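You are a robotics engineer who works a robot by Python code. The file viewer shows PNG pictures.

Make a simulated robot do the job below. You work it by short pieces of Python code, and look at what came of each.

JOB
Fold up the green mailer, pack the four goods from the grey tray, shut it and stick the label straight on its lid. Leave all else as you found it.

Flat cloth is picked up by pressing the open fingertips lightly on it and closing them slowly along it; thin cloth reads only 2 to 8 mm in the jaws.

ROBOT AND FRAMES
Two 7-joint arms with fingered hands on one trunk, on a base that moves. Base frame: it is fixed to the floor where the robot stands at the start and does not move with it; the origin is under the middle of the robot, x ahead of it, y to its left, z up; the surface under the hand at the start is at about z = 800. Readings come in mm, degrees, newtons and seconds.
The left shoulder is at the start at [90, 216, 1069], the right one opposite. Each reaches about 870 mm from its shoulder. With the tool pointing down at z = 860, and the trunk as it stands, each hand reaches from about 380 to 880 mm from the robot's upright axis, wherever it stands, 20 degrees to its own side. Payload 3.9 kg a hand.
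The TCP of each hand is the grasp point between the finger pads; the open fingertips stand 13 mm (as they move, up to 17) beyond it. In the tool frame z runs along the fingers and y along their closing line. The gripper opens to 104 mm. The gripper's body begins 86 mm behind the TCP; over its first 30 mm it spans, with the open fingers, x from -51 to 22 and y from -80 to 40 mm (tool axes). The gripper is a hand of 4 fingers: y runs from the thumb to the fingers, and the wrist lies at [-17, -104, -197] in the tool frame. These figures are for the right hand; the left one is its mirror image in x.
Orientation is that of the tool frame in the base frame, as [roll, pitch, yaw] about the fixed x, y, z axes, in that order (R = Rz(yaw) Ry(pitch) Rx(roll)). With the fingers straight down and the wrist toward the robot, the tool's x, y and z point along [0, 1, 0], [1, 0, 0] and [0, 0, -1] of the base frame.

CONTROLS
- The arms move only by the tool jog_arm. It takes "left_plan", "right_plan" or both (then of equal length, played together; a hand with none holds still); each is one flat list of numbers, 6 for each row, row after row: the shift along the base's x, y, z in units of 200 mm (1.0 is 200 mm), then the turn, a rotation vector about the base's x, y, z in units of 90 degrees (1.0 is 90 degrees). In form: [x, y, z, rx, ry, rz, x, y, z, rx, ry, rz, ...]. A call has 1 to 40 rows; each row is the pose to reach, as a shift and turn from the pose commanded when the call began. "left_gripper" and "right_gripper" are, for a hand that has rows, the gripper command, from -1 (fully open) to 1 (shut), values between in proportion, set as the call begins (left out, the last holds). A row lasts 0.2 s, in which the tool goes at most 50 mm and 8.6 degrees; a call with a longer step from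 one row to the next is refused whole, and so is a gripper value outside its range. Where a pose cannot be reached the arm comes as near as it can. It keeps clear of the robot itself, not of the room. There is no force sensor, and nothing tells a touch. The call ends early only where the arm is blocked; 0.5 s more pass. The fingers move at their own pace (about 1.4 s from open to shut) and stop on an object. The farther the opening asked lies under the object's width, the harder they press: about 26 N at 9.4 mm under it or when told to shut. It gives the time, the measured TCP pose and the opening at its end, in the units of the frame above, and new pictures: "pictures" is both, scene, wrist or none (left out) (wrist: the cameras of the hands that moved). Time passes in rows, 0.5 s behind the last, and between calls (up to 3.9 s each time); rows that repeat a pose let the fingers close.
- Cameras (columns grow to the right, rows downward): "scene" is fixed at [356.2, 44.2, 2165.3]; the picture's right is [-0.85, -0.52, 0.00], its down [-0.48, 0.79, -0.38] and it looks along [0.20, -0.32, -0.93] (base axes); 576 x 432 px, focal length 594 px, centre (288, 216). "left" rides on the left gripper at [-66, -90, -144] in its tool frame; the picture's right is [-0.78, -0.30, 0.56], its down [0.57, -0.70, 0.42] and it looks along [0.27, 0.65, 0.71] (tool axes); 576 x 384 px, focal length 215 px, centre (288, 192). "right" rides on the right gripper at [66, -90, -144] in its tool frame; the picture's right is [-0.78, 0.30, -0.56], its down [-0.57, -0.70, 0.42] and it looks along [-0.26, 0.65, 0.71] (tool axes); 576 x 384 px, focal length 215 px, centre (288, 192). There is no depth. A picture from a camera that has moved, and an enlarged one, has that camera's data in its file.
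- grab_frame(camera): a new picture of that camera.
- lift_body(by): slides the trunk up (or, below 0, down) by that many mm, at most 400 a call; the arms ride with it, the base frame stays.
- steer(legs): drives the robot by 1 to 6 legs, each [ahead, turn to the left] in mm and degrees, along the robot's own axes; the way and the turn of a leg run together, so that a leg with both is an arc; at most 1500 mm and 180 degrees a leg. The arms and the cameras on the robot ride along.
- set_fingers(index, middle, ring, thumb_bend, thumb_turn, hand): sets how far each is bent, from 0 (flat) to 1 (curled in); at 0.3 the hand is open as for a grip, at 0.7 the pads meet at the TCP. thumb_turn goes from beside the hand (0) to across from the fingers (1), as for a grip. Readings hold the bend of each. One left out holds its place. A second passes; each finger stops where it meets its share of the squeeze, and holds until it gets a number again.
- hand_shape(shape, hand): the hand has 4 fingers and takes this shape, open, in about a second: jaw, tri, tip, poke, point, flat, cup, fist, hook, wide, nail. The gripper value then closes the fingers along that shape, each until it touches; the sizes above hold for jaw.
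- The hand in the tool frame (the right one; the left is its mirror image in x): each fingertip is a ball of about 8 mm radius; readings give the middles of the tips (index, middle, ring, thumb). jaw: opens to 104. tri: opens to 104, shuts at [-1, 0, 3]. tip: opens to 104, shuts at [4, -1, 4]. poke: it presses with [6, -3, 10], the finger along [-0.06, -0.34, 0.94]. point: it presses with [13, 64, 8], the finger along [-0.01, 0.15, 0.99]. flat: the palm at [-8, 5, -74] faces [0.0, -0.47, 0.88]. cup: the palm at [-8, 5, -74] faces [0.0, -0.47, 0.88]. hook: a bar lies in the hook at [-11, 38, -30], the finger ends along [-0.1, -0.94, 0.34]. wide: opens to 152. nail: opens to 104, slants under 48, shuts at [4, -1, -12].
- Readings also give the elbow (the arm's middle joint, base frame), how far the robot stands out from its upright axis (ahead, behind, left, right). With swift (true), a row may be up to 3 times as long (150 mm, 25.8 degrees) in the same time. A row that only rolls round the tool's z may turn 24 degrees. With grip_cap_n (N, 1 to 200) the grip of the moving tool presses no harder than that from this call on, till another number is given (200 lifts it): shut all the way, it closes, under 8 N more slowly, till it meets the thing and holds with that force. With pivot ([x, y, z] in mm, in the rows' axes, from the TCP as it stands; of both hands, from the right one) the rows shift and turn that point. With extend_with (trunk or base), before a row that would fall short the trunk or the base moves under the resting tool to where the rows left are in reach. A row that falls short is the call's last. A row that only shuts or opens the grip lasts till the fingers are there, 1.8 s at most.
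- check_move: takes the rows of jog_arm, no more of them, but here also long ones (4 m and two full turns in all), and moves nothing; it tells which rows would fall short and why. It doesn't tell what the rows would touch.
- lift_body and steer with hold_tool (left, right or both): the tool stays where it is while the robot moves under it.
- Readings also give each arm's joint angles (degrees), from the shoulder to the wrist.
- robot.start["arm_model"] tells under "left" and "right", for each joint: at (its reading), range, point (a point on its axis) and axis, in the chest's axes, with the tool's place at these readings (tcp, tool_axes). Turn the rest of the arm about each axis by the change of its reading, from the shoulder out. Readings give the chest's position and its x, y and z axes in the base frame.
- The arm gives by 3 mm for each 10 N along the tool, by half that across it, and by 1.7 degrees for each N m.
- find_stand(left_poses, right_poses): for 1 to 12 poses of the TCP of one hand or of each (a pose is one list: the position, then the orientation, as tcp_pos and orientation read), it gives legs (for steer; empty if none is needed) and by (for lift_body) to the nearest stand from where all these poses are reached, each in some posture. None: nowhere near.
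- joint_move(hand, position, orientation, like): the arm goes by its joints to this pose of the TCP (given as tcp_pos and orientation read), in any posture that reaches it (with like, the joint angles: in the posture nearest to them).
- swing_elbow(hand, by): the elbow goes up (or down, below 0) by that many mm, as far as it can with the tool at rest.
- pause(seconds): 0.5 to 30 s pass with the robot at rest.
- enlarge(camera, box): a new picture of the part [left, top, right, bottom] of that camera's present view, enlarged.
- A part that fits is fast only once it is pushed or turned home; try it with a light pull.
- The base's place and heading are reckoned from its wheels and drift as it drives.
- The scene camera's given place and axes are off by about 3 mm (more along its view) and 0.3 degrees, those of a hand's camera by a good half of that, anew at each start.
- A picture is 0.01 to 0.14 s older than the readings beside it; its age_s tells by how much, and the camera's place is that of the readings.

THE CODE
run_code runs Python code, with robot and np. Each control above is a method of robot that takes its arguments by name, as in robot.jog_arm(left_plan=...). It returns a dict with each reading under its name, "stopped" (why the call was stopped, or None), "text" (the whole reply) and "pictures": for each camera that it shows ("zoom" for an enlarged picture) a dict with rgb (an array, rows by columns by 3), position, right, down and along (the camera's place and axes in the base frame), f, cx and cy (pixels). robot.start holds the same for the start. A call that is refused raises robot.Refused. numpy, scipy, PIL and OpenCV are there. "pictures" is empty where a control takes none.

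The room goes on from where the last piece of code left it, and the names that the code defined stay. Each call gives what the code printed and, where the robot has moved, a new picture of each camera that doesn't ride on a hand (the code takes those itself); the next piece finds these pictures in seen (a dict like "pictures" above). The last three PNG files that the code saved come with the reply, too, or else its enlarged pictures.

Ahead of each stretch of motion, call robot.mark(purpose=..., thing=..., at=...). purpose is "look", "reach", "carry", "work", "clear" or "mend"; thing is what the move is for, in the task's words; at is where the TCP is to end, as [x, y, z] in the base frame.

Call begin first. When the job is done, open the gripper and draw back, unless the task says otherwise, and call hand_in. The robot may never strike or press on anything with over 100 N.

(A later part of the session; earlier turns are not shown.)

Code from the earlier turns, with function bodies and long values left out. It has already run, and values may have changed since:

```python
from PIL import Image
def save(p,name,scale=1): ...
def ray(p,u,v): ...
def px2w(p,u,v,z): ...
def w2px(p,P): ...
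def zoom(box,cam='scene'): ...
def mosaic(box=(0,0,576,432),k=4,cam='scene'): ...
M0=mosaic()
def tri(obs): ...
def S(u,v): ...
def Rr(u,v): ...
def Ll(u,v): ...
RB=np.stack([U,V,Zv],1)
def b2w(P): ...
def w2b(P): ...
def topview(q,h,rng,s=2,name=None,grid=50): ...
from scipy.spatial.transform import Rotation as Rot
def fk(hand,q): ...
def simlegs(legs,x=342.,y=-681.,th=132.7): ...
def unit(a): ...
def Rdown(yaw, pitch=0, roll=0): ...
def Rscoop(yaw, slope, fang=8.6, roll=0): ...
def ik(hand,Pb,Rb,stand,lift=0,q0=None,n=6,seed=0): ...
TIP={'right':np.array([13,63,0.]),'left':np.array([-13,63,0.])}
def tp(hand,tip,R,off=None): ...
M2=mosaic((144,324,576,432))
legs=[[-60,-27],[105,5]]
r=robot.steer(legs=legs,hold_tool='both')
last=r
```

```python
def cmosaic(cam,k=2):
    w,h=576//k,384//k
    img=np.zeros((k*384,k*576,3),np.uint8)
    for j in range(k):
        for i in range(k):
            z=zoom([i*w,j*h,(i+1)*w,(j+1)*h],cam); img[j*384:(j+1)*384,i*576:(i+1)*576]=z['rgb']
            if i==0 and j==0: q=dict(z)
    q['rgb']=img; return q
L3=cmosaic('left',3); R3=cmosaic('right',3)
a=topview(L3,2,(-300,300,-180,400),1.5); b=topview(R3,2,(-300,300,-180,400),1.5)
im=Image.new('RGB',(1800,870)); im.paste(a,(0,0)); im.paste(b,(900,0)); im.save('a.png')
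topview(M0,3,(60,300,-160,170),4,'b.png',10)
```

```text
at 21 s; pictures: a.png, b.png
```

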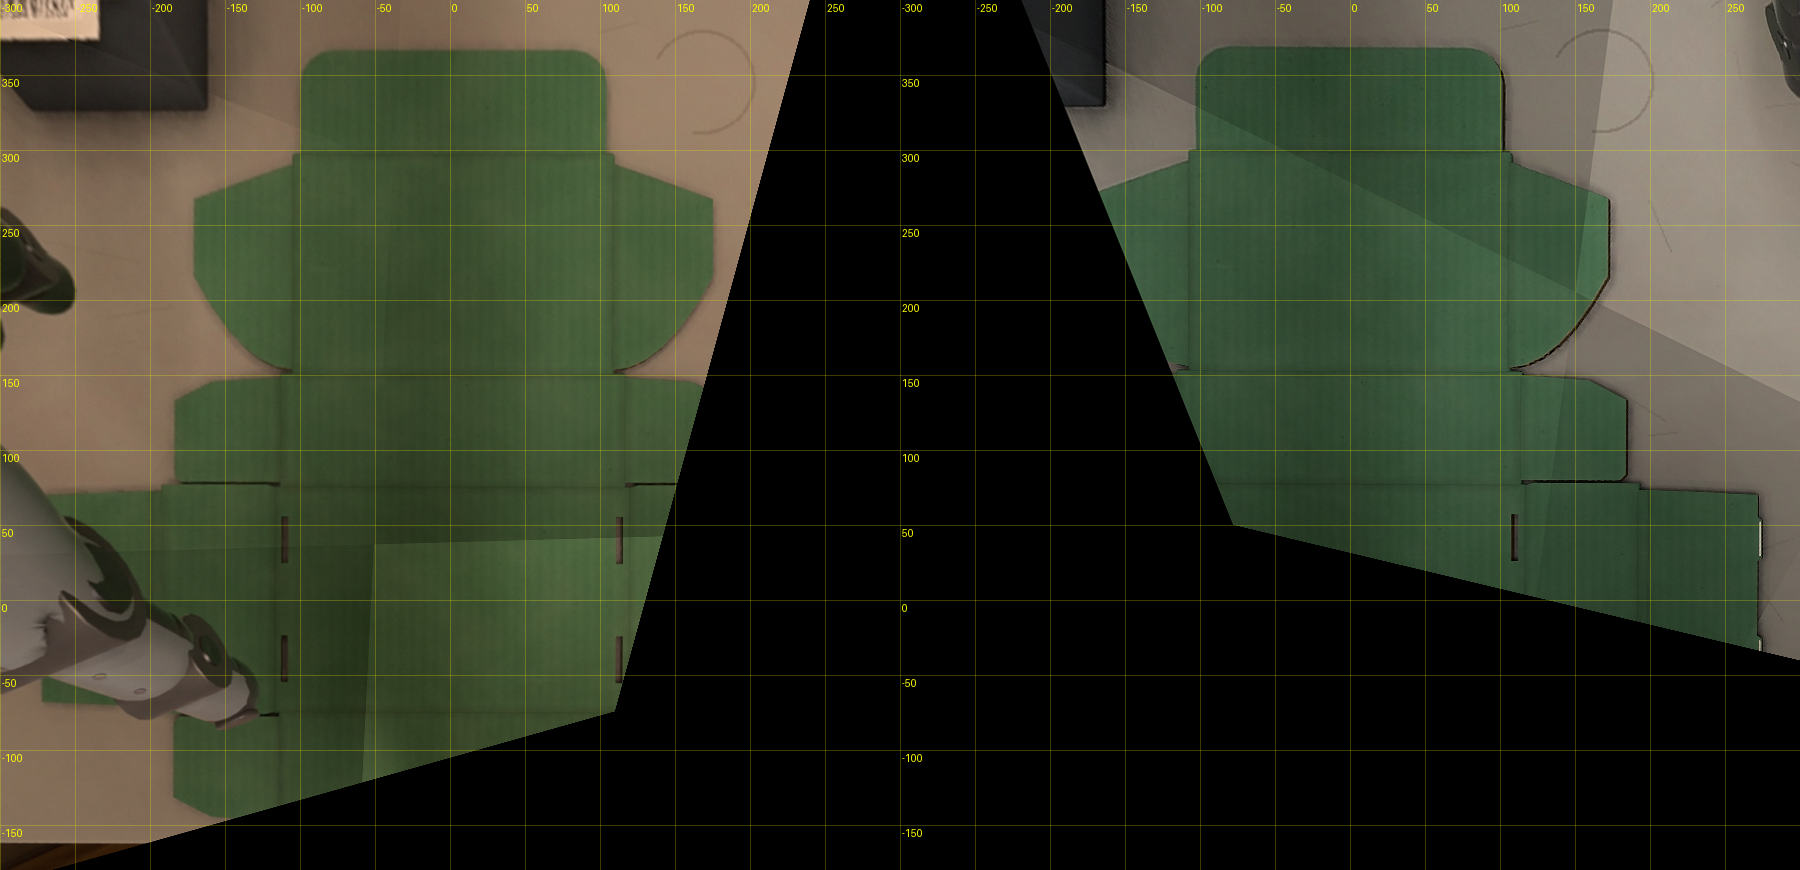

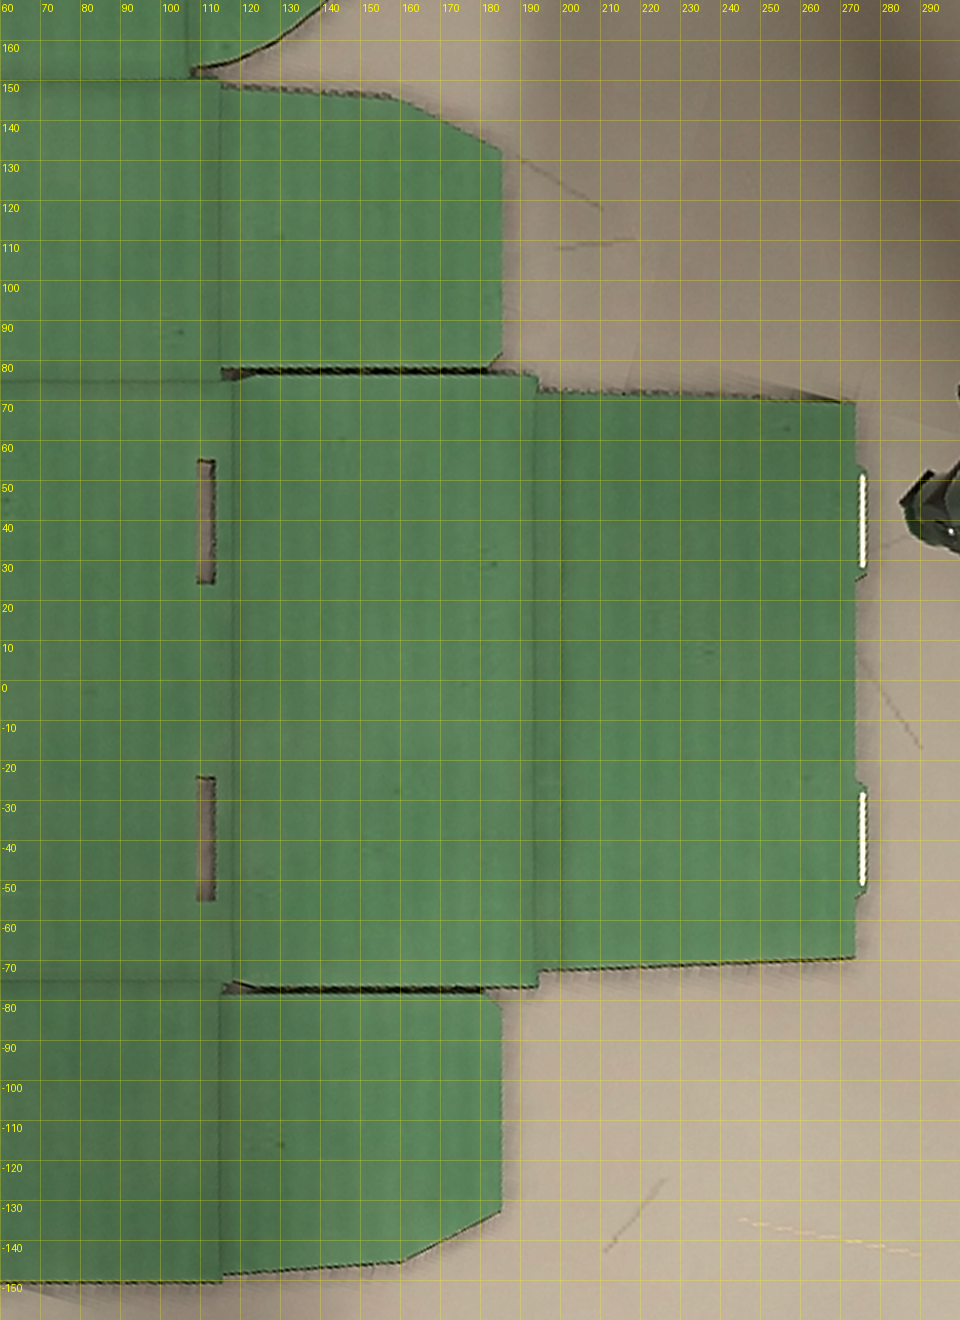

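```python
from scipy.spatial.transform import Slerp
def meas(hand,r=None):
    r=r or last
    return w2b(r[hand+'_tcp_pos']), RB.T@Rot.from_euler('xyz',r[hand+'_orientation'],degrees=True).as_matrix()
CMD={h:meas(h) for h in ('left','right')}
def tips(hand,r=None):
    r=r or last; P,R=meas(hand,r); return P+np.array(r[hand+'_fingertips'])@R.T
def rang(A,B): return np.degrees(np.linalg.norm(Rot.from_matrix(A@B.T).as_rotvec()))
def dense(start,wps,off=(0,0,0),n=40):
    # wps: list of (point,R); the tool point off follows straight lines
    off=np.asarray(off,float); out=[start]; p0=start[0]+start[1]@off; R0=start[1]
    for p1,R1 in wps:
        p1=np.asarray(p1,float); sl=Slerp([0,1],Rot.from_matrix([R0,R1]))
        for t in np.linspace(0,1,n+1)[1:]:
            R=sl(t).as_matrix(); out.append((p0+(p1-p0)*t-R@off,R))
        p0,R0=p1,R1
    return out
def cost(d,mm,deg,off=(0,0,0)):
    off=np.asarray(off,float)
    return np.r_[0,np.cumsum([max(np.linalg.norm(b[0]+b[1]@off-a[0]-a[1]@off)/mm,np.linalg.norm(b[0]-a[0])/45,rang(a[1],b[1])/deg,1e-9) for a,b in zip(d[:-1],d[1:])])]
def resample(d,c,N):
    out=[]
    for s in np.linspace(0,c[-1],N+1)[1:]:
        i=min(np.searchsorted(c,s-1e-9),len(d)-1); i=max(i,1); t=min(1,max(0,(s-c[i-1])/(c[i]-c[i-1])))
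        R=Slerp([0,1],Rot.from_matrix([d[i-1][1],d[i][1]]))(t).as_matrix(); out.append((d[i-1][0]+(d[i][0]-d[i-1][0])*t,R))
    return out
def path(hand,wps,off=(0,0,0),mm=35,deg=7.5,N=None,start=None):
    d=dense(start or CMD[hand],wps,off); c=cost(d,mm,deg,off)
    return resample(d,c,max(N or 1,int(np.ceil(c[-1]))))
def torows(hand,ps):
    P0,R0=CMD[hand]; out=[]
    for P,R in ps:
        out+=list(RB@(P-P0)/200)+list(RB@Rot.from_matrix(R@R0.T).as_rotvec()/(np.pi/2))
    return [float(x) for x in out]
def pad(ps,N): return ps+[ps[-1]]*(N-len(ps))
def check(left=None,right=None):
    N=max(len(left or []),len(right or [])); kw={}
    k=int(np.ceil(N/40)); idx=list(range(N-1,-1,-k))[::-1]
    if left: l=pad(left,N); kw['left_plan']=torows('left',[l[i] for i in idx])
    if right: l=pad(right,N); kw['right_plan']=torows('right',[l[i] for i in idx])
    r=robot.check_move(**kw); print(r['text']); return r
def status(hands=('left','right')):
    for h in hands:
        P,R=meas(h); print(h,'tcp',P.round(1),'err',(P-CMD[h][0]).round(1),'rot',round(rang(R,CMD[h][1]),1),'w',last[h+'_grip_width'],'q',np.round(last[h+'_joint angles']),'elb',w2b(last[h+'_elbow']).round())
        print('   tips',tips(h).round(1).tolist(),'tool',last[h+'_fingertips'],'bend',last[h+'_bend'])
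def go(left=None,right=None,lg=None,rg=None,quiet=False,**kw):
    global last
    N=max(len(left or []),len(right or [])); pl={}
    if left: pl['left']=pad(left,N)
    if right: pl['right']=pad(right,N)
    i=0
    while i<N:
        j=min(N,i+40)
        while j>i+1 and any(rang(pl[h][k][1],CMD[h][1])>170 for h in pl for k in range(i,j)): j-=1
        a=dict(kw)
        for h in pl: a[h+'_plan']=torows(h,pl[h][i:j])
        if i==0:
            if lg is not None: a['left_gripper']=lg
            if rg is not None: a['right_gripper']=rg
        r=robot.jog_arm(**a); last=r
        for h in pl: CMD[h]=pl[h][j-1]
        extra=[l for l in r['text'].split('\n') if not l.startswith(('clock','left_','right_','trunk travel','robot x','stands','chest'))]
        if extra: print(extra)
        if r['stopped'] or any('short' in l for l in extra):
            print('STOPPED',r['stopped'])
            for h in CMD: CMD[h]=meas(h)
            status(); raise RuntimeError('stopped')
        i=j
    if not quiet: status(tuple(pl))
    return r
def shape(hand,s):
    global last
    last=robot.hand_shape(shape=s,hand=hand); return last
def fingers(hand,**k):
    global last
    last=robot.set_fingers(hand=hand,**k); return last
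def mark(purpose,thing,ps):
    P=ps[-1][0] if isinstance(ps,list) and isinstance(ps[-1],tuple) else ps
    robot.mark(purpose=purpose,thing=thing,at=[float(x) for x in b2w(P)])
def grip(w): return float(1-2*w/104)
Rh1=Rdown(70,20); Rs1=Rscoop(172,35)
pl=path('left',[([-60,-30,40],Rh1)])
pr=path('right',[([290,170,130],Slerp([0,1],Rot.from_matrix([CMD['right'][1],Rs1]))(.5).as_matrix()),([200,232,40],Rs1)],off=TIP['right'])
print(len(pl),len(pr))
for P,R in pr[::3]: print((P+R@TIP['right']).round(),'wrist',(P+R@[-17,-104,-197]).round(),'cam',(P+R@[66,-90,-144]).round())
check(pl,pr);
```

```text
8 19
[329. 179. 165.] wrist [435.  52. 365.] cam [351.  26. 317.]
[315. 176. 153.] wrist [406.  54. 364.] cam [313.  50. 329.]
[301. 173. 140.] wrist [382.  63. 362.] cam [288.  82. 337.]
[285. 173. 125.] wrist [361.  80. 356.] cam [274. 123. 336.]
[257. 193.  97.] wrist [334. 117. 333.] cam [262. 182. 313.]
[228. 212.  68.] wrist [313. 154. 307.] cam [261. 235. 281.]
[200. 232.  40.] wrist [297. 188. 277.] cam [268. 276. 241.]
every row is in reach
left fingertips at the last pose, as now bent (base frame): [[767.0, -202.0, 858.0], [788.0, -193.0, 858.0], [809.0, -180.0, 861.0], [726.0, -96.0, 819.0]]
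right fingertips at the last pose, as now bent (base frame): [[770.0, -512.0, 842.0], [756.0, -494.0, 841.0], [738.0, -478.0, 843.0], [802.0, -471.0, 950.0]]
at 21 s; pictures: scene
```

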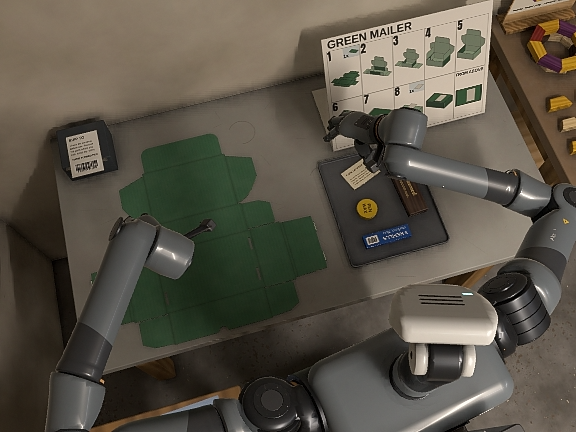

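```python
mark('reach','green mailer',pr)
shape('right','point'); print(last['right_fingertips'],last['right_bend'])
pl=path('left',[([-60,-30,30],Rh1)],N=len(pr))
go(pl,pr,lg=0.8)
def shot(cam): return robot.grab_frame(camera=cam)['pictures'][cam]
def look(cam,Pb,size,name=None,scale=2,gain=1.0):
    q=shot(cam); c=w2px(q,b2w(Pb)); H,W=q['rgb'].shape[:2]
    w=size; h=size*H/W
    x0=int(np.clip(c[0]-w/2,0,W-w)); y0=int(np.clip(c[1]-h/2,0,H-h))
    z=zoom([x0,y0,x0+w,y0+int(h)],cam)
    if gain!=1: z=dict(z); z['rgb']=(255*(z['rgb']/255.)**(1/gain)).astype(np.uint8)
    if name: save(z,name,scale)
    return z
t=tips('right')[0]
save(shot('right'),'a.png',2); look('left',t,96,'b.png',gain=1.4); look('scene',t+[20,0,20],96,'c.png',gain=1.4);
```

```text
[[11.6, 60.1, 1.5], [-11.0, -8.4, -52.6], [-29.6, -9.4, -55.7], [20.0, 31.6, -26.6]] [0.28, 0.97, 0.96, 0.94, 0.84]
["left joints allow a turn about the tool's z of: [0.0, -360.0]", "right joints allow a turn about the tool's z of: [60.0, -190.0]"]
left tcp [-60.9 -29.9  31.3] err [-0.9  0.1  1.3] rot 0.4 w 8.5 q [  -1.  100.  -30.  124. -165.    4. -111.] elb [-240. -414.  411.]
   tips [[-48.8, -19.4, 31.5], [-66.1, -13.3, 32.7], [-85.1, -6.4, 35.5], [-65.0, -41.2, 24.1]] tool [[-7.7, 13.2, 4.6], [10.6, 13.4, 3.3], [30.8, 14.4, 0.6], [0.0, -13.8, 2.7]] bend [0.65, 0.66, 0.66, 0.67, 1.0]
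right tcp [171.3 222.7  96.9] err [ 0.8 -0.3  0.5] rot 0.2 w 0.0 q [ 46.  15. -28.  79.  52. -88. 147.] elb [489. -97. 196.]
   tips [[196.1, 231.4, 43.7], [216.2, 205.2, 128.1], [216.8, 186.2, 132.7], [210.2, 235.8, 81.2]] tool [[12.1, 58.0, 2.9], [-11.0, -6.9, -55.9], [-29.7, -9.5, -60.9], [18.4, 30.5, -25.8]] bend [0.29, 1.0, 1.0, 1.0, 0.88]
at 27 s; pictures: scene, a.png, b.png, c.png
```

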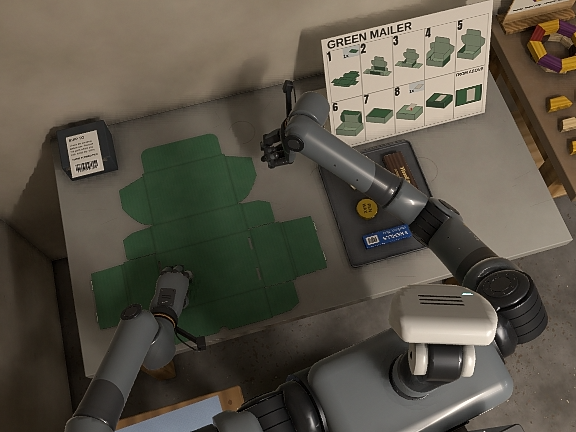

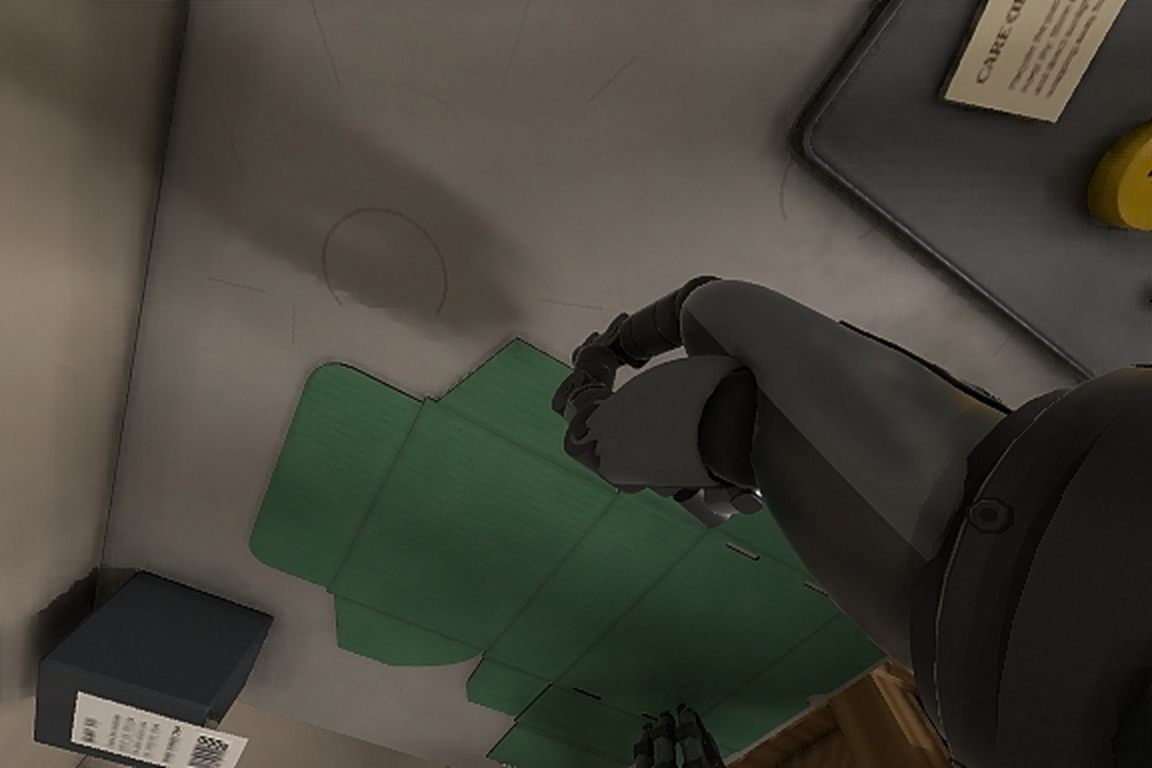

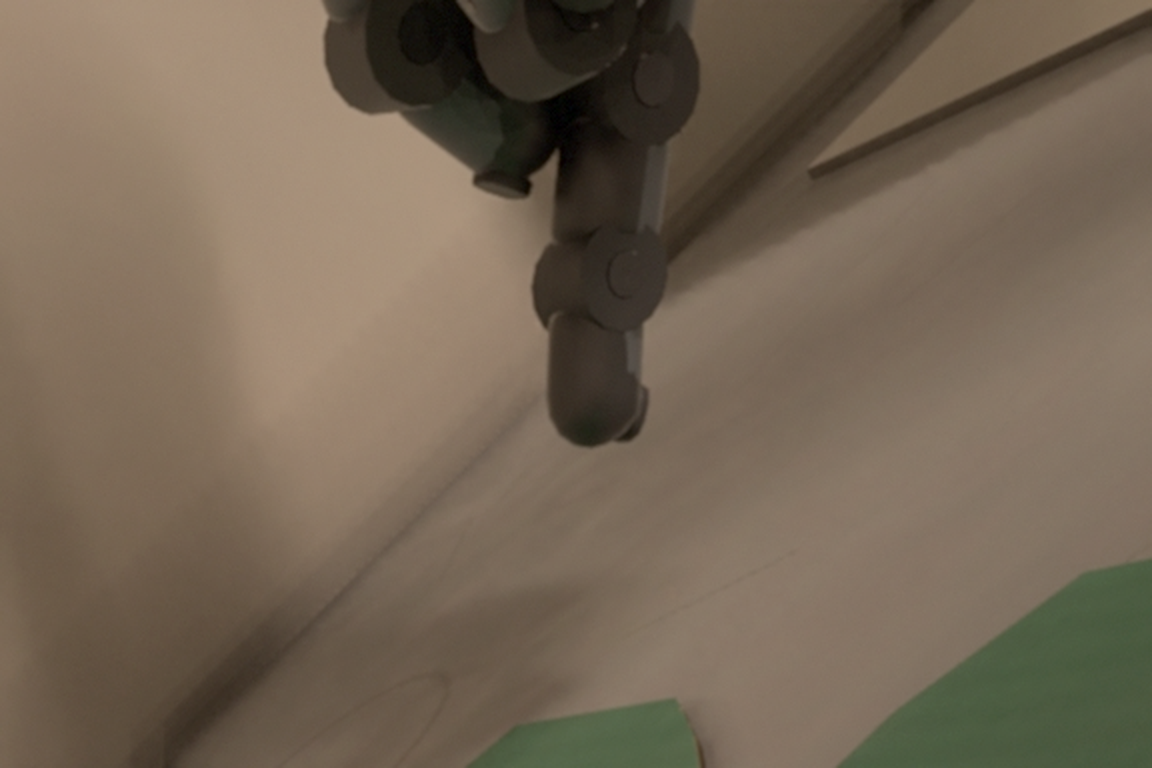

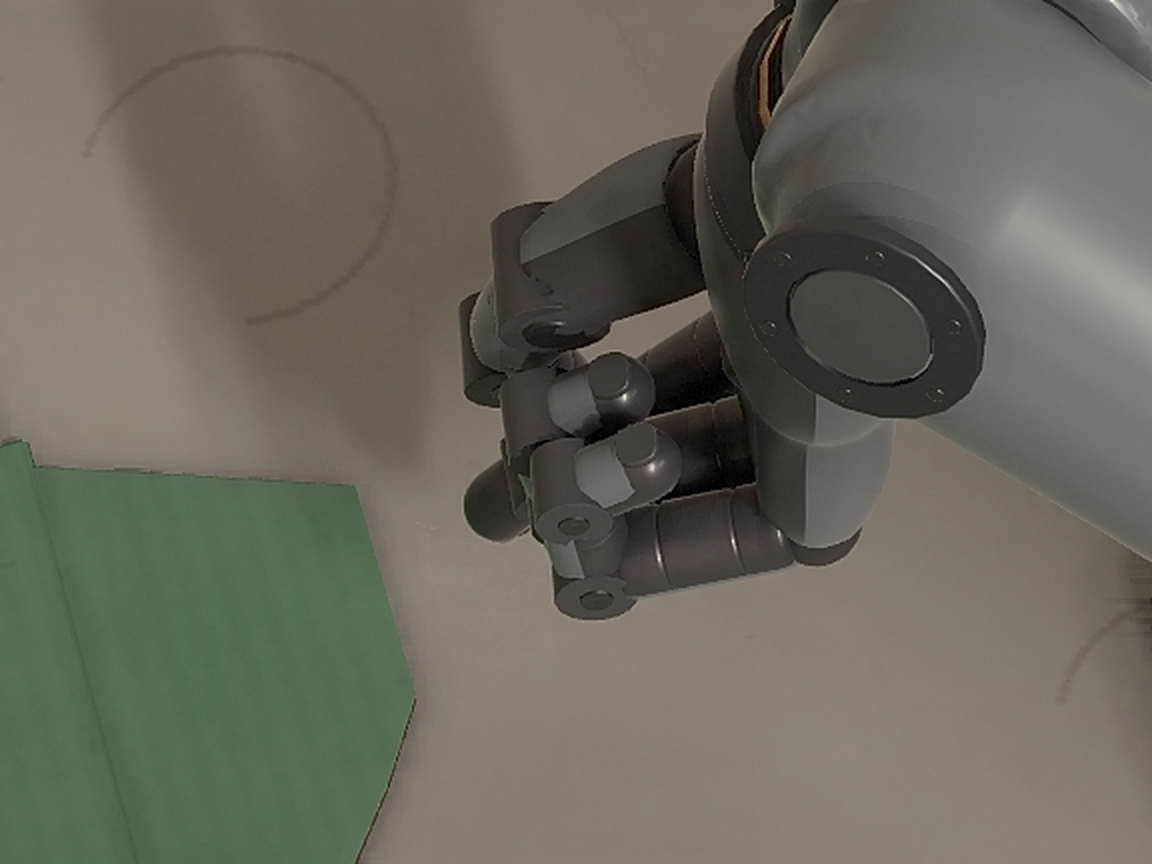

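```python
zl=look('left',t,96)
P,R=meas('right')
def onplane(q,u,v,P,R,xv):
    o,d=ray(q,u,v); o=R.T@(w2b(o)-P); d=R.T@(RB.T@d); return o+d*(xv-o[0])/d[0]
for nm,u,v,xv in [('ball',594,402,12),('DIP',627,274,3),('PIP',654,80,2),('nailend',630,441,8),('nailroot',647,387,7)]:
    print(nm,onplane(zl,u/2,v/2,P,R,xv).round(1))
print(w2px(zl,b2w(t))*2)
z=look('left',t+[2,0,3],40,'a.png',gain=1.6)
z=look('right',t+[2,0,3],80,'b.png',gain=1.8)
z=look('right',tips('left')[0]+[0,-30,30],110,'c.png',gain=1.8)
```

```text
ball [12.  60.6  3. ]
DIP [  3.   53.8 -12.3]
PIP [  2.   45.1 -36.4]
nailend [ 8.  67.4  6.4]
nailroot [ 7.  66.  -1.3]
[581.21501615 393.64929136]
at 27 s; pictures: a.png, b.png, c.png
```

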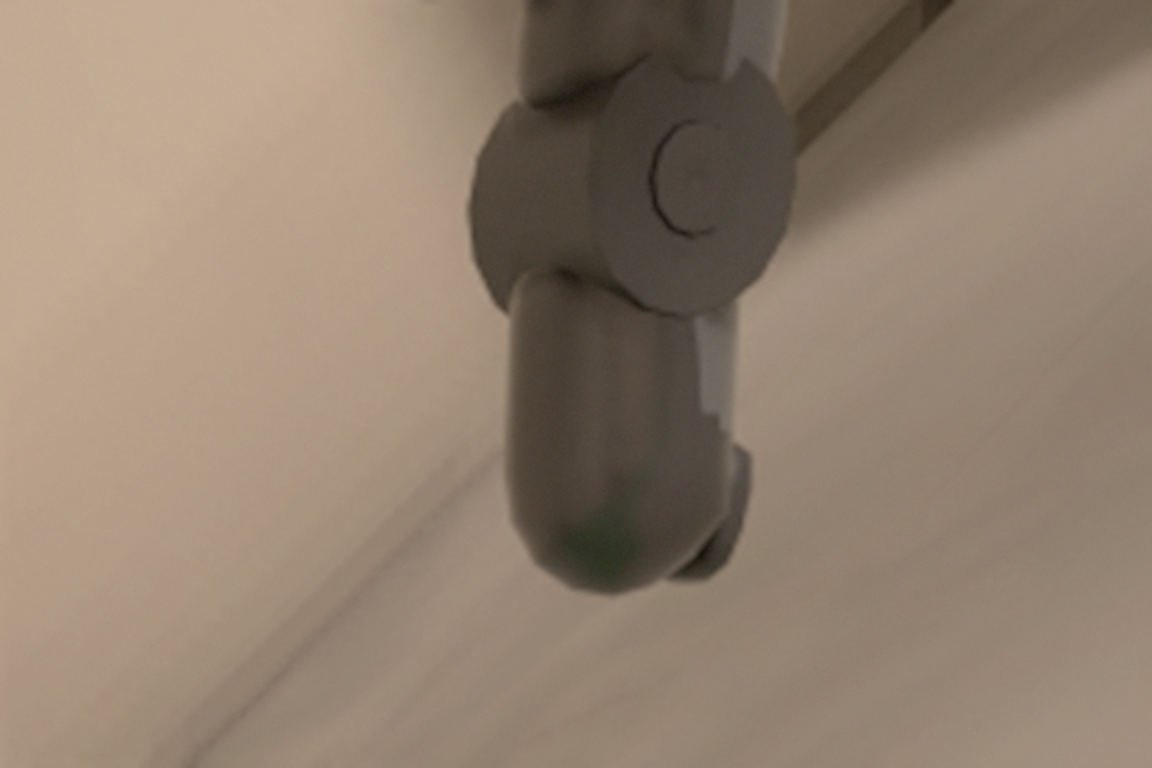

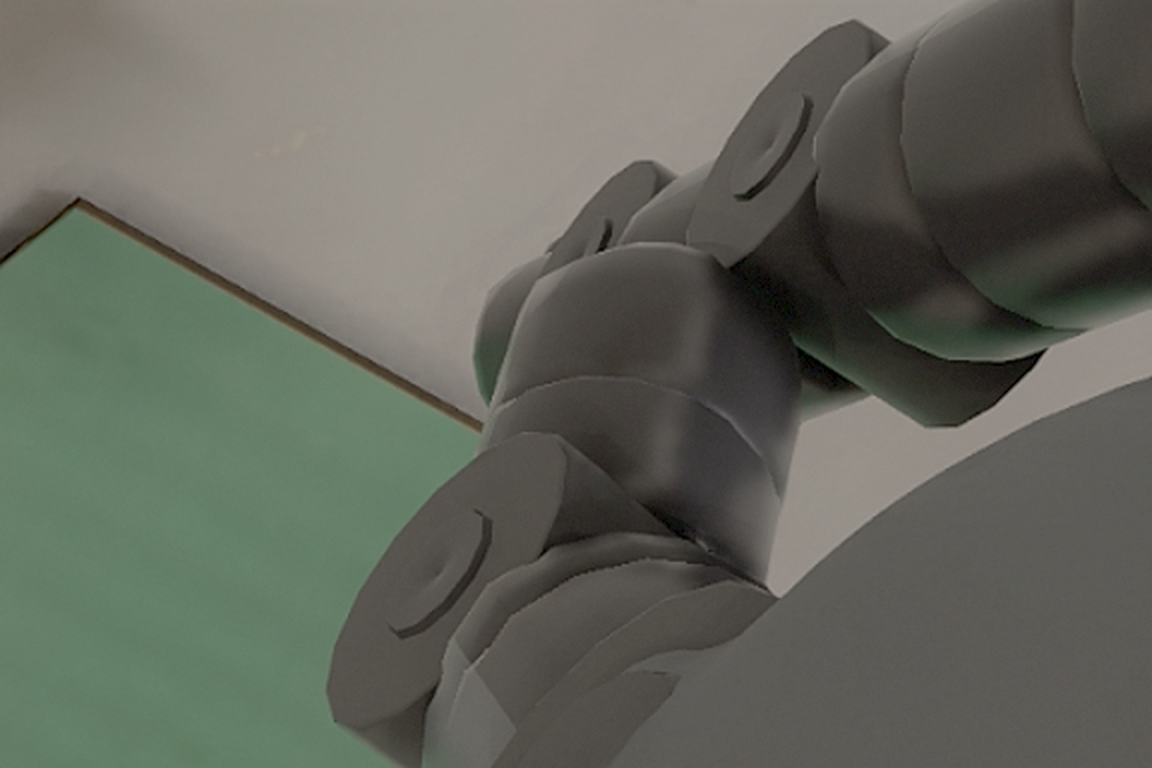

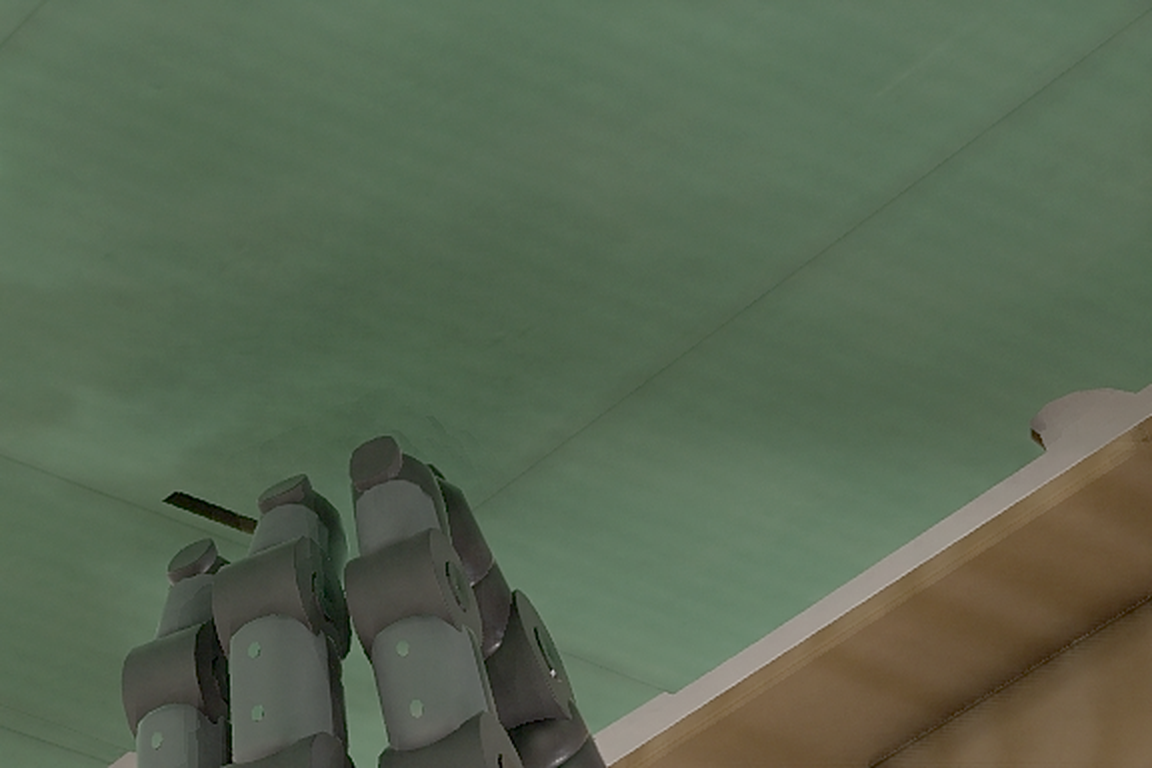

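```python
mark('reach','green mailer',[182,232,10])
fingers('right',thumb_bend=0.1,thumb_turn=0.0); print(last['right_fingertips'],last['right_bend'])
TIP['right']=np.array(last['right_fingertips'][0])
Rh1=Rdown(70,2)
pl=path('left',[([-60,-40,21],Rh1)],N=5)
pr=path('right',[([186,235,16],Rs1)],off=TIP['right'],N=5)
go(pl,pr,lg=grip(40))
save(shot('right'),'a.png',2)
```

```text
[[12.1, 58.0, 2.9], [-11.0, -6.9, -55.9], [-29.7, -9.5, -60.9], [66.3, -64.4, -21.3]] [0.29, 1.0, 1.0, 0.29, 0.52]
["left joints allow a turn about the tool's z of: [0.0, 0.0]", "right joints allow a turn about the tool's z of: [50.0, -180.0]"]
left tcp [-61.5 -39.6  21.2] err [-1.5  0.4  0.2] rot 0.2 w 36.6 q [ 107.   92. -147.  115. -107.    2. -158.] elb [-216. -323.  484.]
   tips [[-43.4, -17.1, 18.3], [-61.5, -9.6, 19.2], [-82.0, -2.2, 21.3], [-71.2, -65.5, 17.0]] tool [[-9.3, 27.2, 3.9], [10.3, 28.1, 3.0], [32.1, 28.1, 0.9], [0.2, -27.8, 3.2]] bend [0.55, 0.55, 0.55, 0.56, 1.0]
right tcp [161.3 226.1  68.8] err [-0.1 -0.1 -0.4] rot 0.2 w 150.7 q [ 46.  14. -30.  74.  51. -84. 145.] elb [480. -98. 199.]
   tips [[186.1, 234.8, 15.6], [206.2, 208.7, 100.0], [206.8, 189.7, 104.6], [233.9, 323.5, 146.5]] tool [[12.1, 58.0, 2.9], [-11.0, -6.9, -55.9], [-29.7, -9.5, -60.9], [106.6, -43.4, -86.8]] bend [0.29, 1.0, 1.0, 0.0, 0.0]
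at 31 s; pictures: scene, a.png
```

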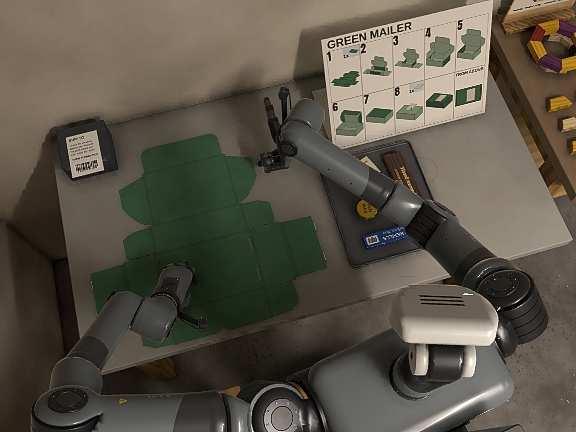

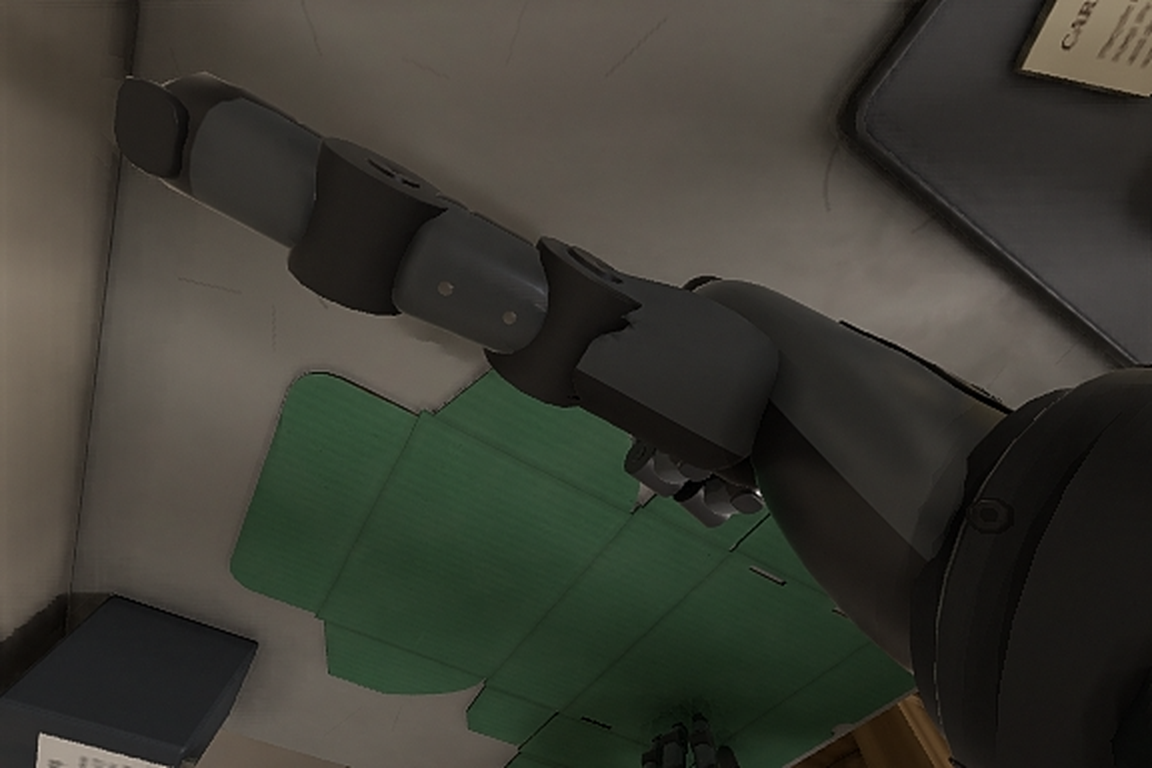

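```python
pl=path('left',[([-60,-40,10.5],Rh1)],N=2)
pr=path('right',[([181,235,9],Rs1)],off=TIP['right'],N=2)
go(pl,pr)
z=look('left',tips('right')[0]+[-5,0,0],48,'a.png',gain=1.4)
```

```text
["left joints allow a turn about the tool's z of: [0.0, 0.0]", "right joints allow a turn about the tool's z of: [40.0, -170.0]"]
left tcp [-58.8 -39.3  17.4] err [1.2 0.7 6.9] rot 0.7 w 38.8 q [ 100.   93. -139.  114. -109.    5. -156.] elb [-221. -325.  477.]
   tips [[-40.6, -16.9, 14.1], [-58.7, -9.3, 15.2], [-79.1, -1.8, 17.5], [-71.4, -66.4, 13.9]] tool [[-9.3, 27.2, 3.9], [10.3, 28.1, 3.0], [32.1, 28.1, 0.9], [2.3, -29.9, 2.7]] bend [0.55, 0.55, 0.55, 0.55, 1.0]
right tcp [157.4 225.7  62.3] err [ 1.  -0.6  0.1] rot 0.2 w 150.6 q [ 47.  13. -30.  72.  50. -82. 145.] elb [469. -98. 202.]
   tips [[182.1, 234.5, 9.1], [202.4, 208.3, 93.4], [203.1, 189.3, 97.9], [229.7, 323.1, 140.1]] tool [[12.1, 58.0, 2.9], [-11.0, -6.9, -55.9], [-29.7, -9.5, -60.9], [106.6, -43.4, -86.8]] bend [0.29, 1.0, 1.0, 0.0, 0.0]
at 33 s; pictures: scene, a.png
```

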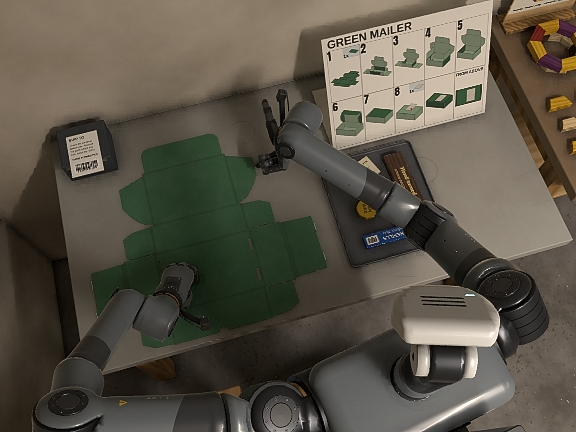

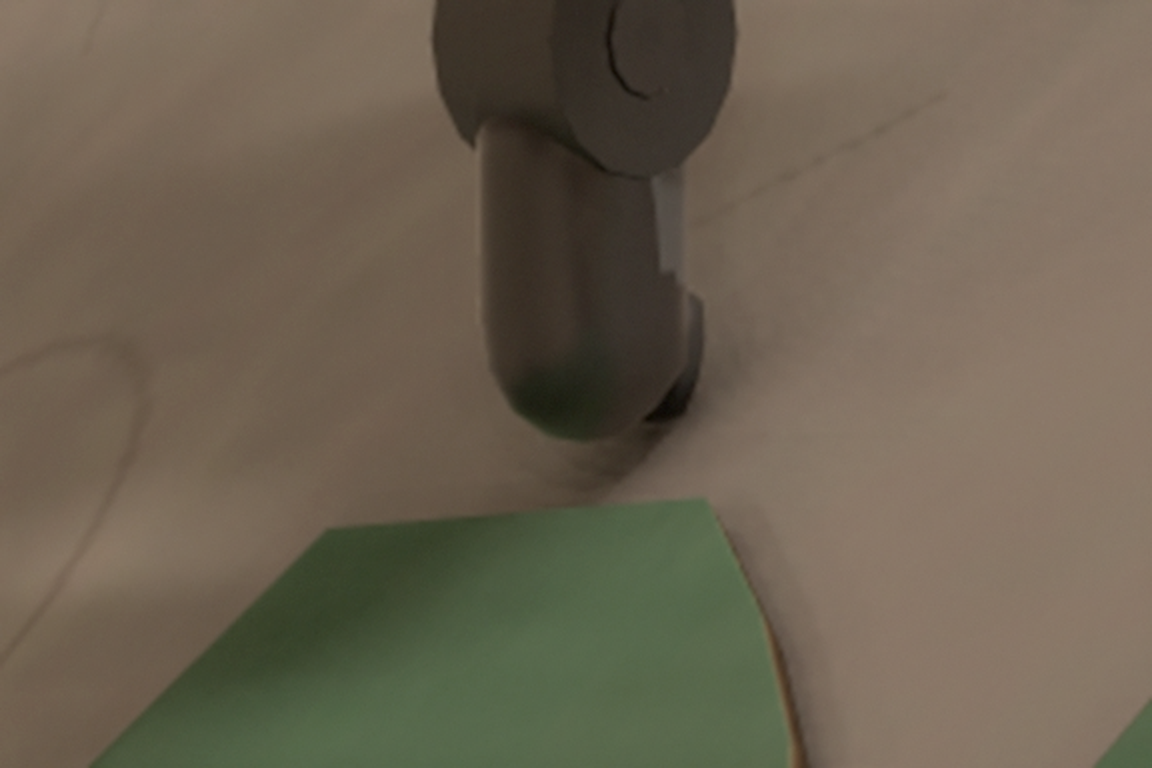

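```python
pl=path('left',[([-60,-40,12.5],Rh1)],N=2)
pr=path('right',[([179,235,6],Rs1)],off=TIP['right'],N=2)
go(pl,pr)
z=look('left',tips('right')[0]+[-5,0,0],48,'a.png',gain=1.4)
```

```text
["left joints allow a turn about the tool's z of: [0.0, 0.0]", "right joints allow a turn about the tool's z of: [40.0, -170.0]"]
left tcp [-58.9 -39.6  18. ] err [1.1 0.4 5.5] rot 0.6 w 38.3 q [ 105.   91. -144.  115. -114.    4. -150.] elb [-219. -316.  482.]
   tips [[-40.7, -17.3, 14.8], [-58.8, -9.6, 15.9], [-79.2, -2.1, 18.2], [-68.7, -66.5, 13.8]] tool [[-9.3, 27.2, 3.9], [10.3, 28.1, 3.0], [32.1, 28.1, 0.9], [-0.2, -28.7, 3.3]] bend [0.55, 0.55, 0.55, 0.56, 1.0]
right tcp [155.6 228.6  62. ] err [1.2 2.4 2.8] rot 0.5 w 149.9 q [ 47.  12. -30.  72.  50. -83. 145.] elb [473. -96. 198.]
   tips [[180.0, 237.3, 10.4], [200.3, 211.0, 93.3], [201.0, 192.0, 97.8], [227.8, 325.6, 140.4]] tool [[11.7, 56.5, 2.8], [-11.0, -6.9, -55.9], [-29.7, -9.5, -60.9], [106.6, -43.4, -86.8]] bend [0.31, 1.0, 1.0, 0.0, 0.0]
at 34 s; pictures: scene, a.png
```

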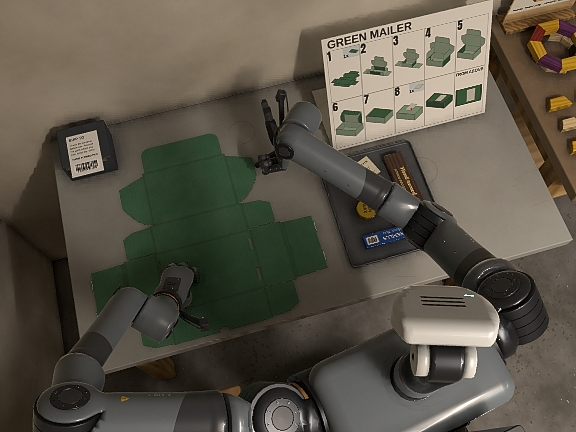

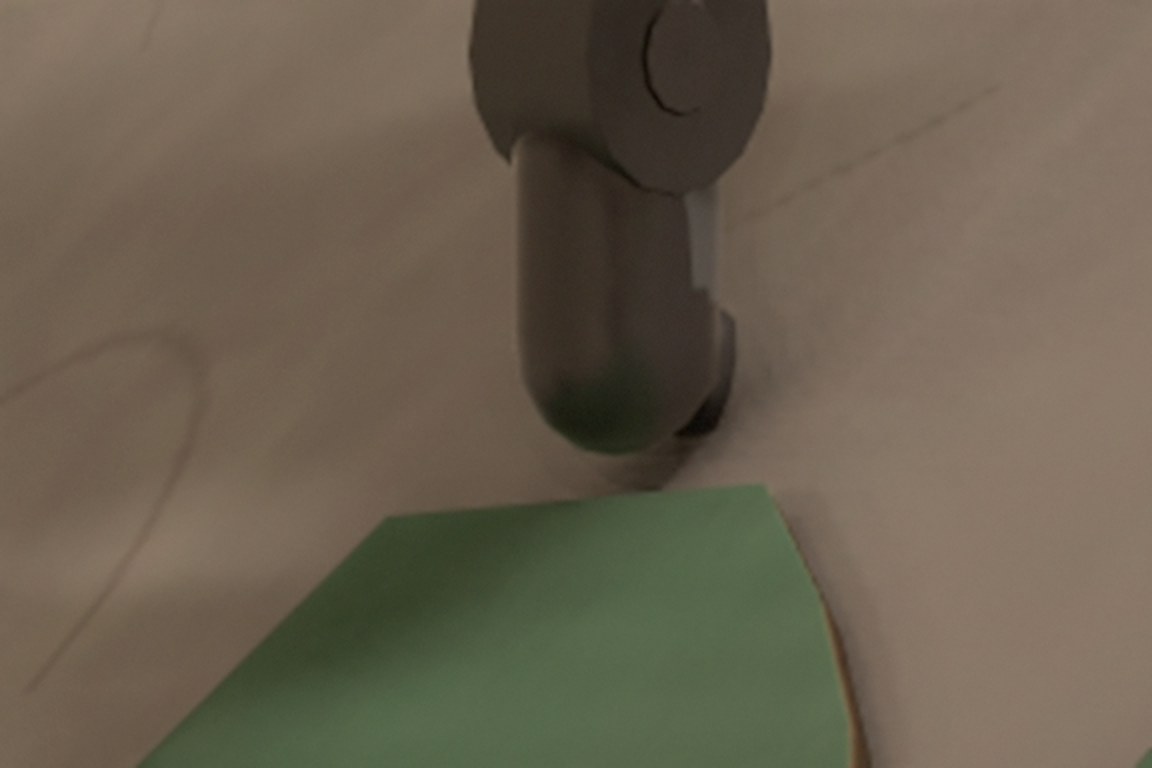

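```python
mark('work','green mailer',[168,235,9])
pr=path('right',[([176,235,8.5],Rs1),([168,235,8.5],Rs1)],off=TIP['right'],mm=4)
go(None,pr)
z=look('left',tips('right')[0]+[-5,0,0],64,'a.png',gain=1.4)
topview(mosaic((72,108,360,324)),3,(-300,300,-100,400),1.5,'b.png');
```

```text
["right joints allow a turn about the tool's z of: [40.0, -170.0]"]
right tcp [145.  226.4  61.7] err [ 1.7  0.1 -0. ] rot 0.6 w 150.3 q [ 48.  11. -31.  70.  50. -82. 146.] elb [467. -97. 205.]
   tips [[169.8, 235.6, 8.5], [189.7, 208.7, 93.1], [190.3, 189.7, 97.6], [217.3, 323.4, 140.0]] tool [[12.5, 58.0, 3.4], [-11.0, -6.9, -55.9], [-29.7, -9.5, -60.9], [106.6, -43.4, -86.8]] bend [0.3, 1.0, 1.0, 0.0, 0.0]
at 35 s; pictures: scene, a.png, b.png
```

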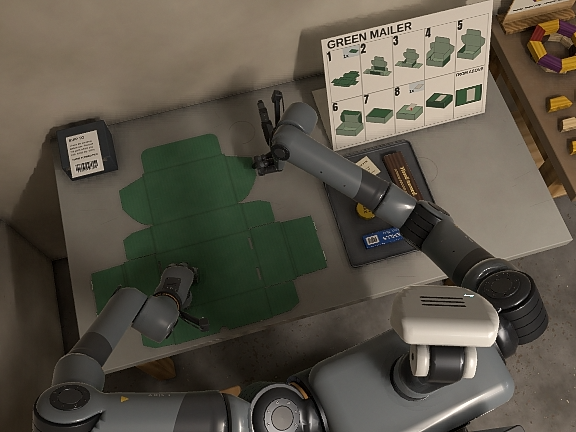

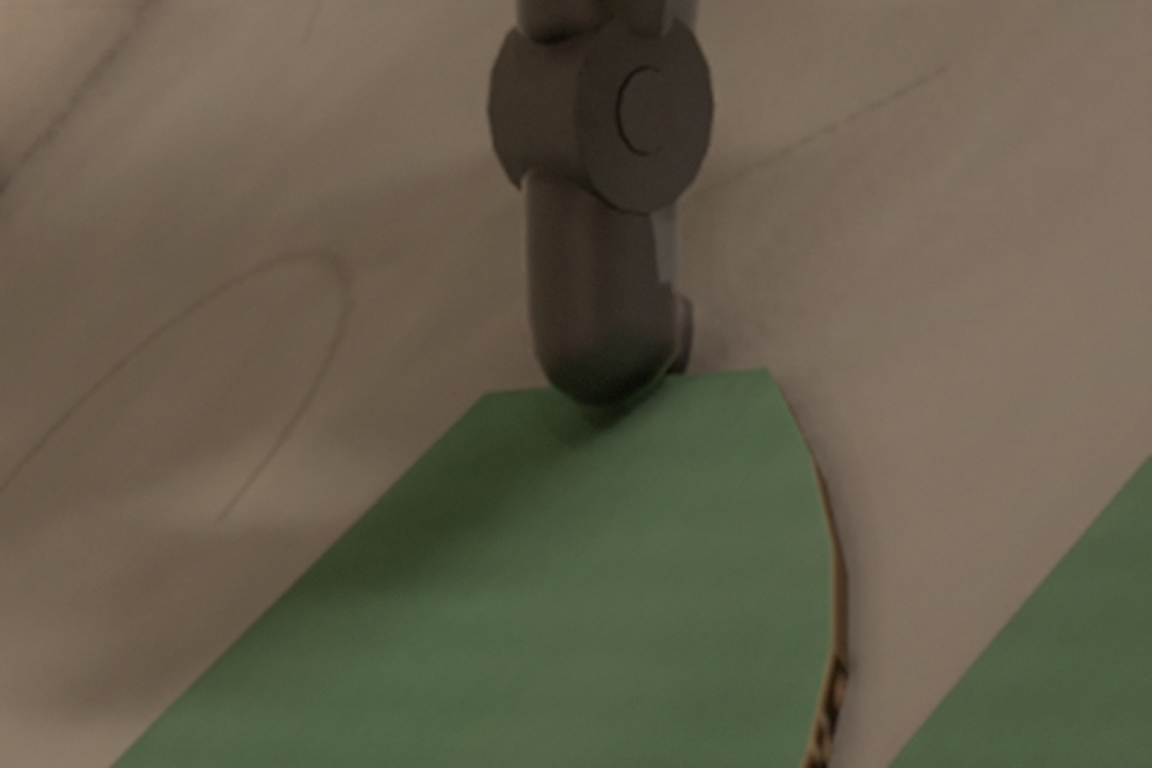

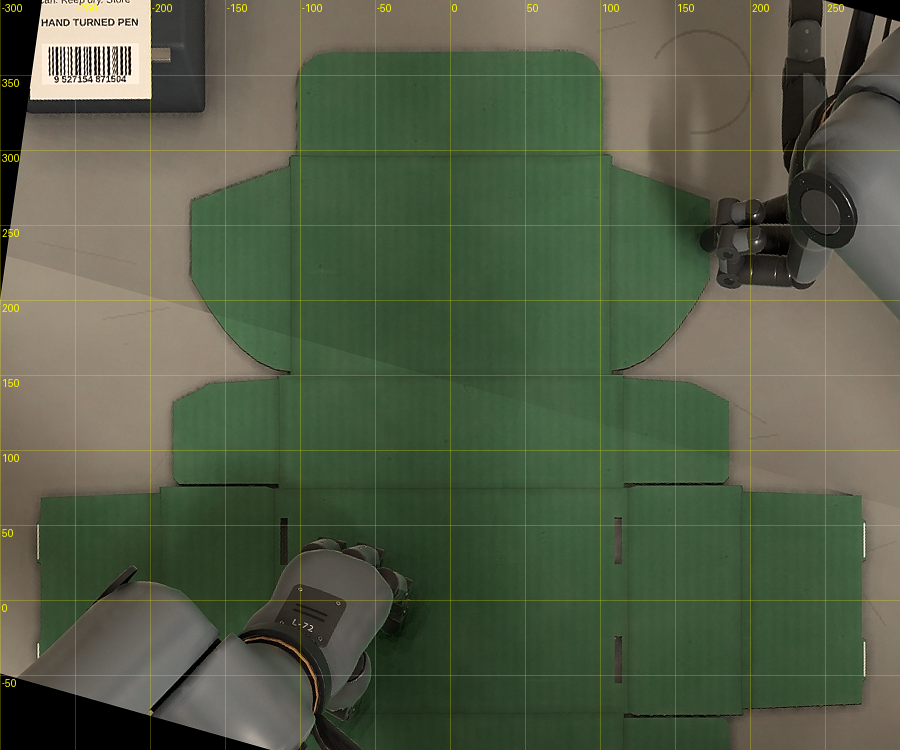

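```python
pr=path('right',[([166,235,9],Rs1),([165.5,235,14],Rs1),([164,235,23],Rs1)],off=TIP['right'],mm=4)
go(None,pr)
z=look('left',tips('right')[0]+[-15,-10,0],110,'a.png',gain=1.4)
```

```text
["right joints allow a turn about the tool's z of: [40.0, -180.0]"]
right tcp [140.9 226.4  75.5] err [ 1.6  0.1 -0.7] rot 0.2 w 150.8 q [ 49.  11. -30.  71.  50. -83. 146.] elb [464. -96. 205.]
   tips [[165.5, 235.0, 20.6], [185.9, 209.1, 106.6], [186.6, 190.1, 111.2], [213.3, 324.0, 153.1]] tool [[11.9, 59.5, 3.8], [-11.0, -6.9, -55.9], [-29.7, -9.5, -60.9], [106.6, -43.4, -86.8]] bend [0.29, 1.0, 1.0, 0.0, 0.0]
at 36 s; pictures: scene, a.png
```

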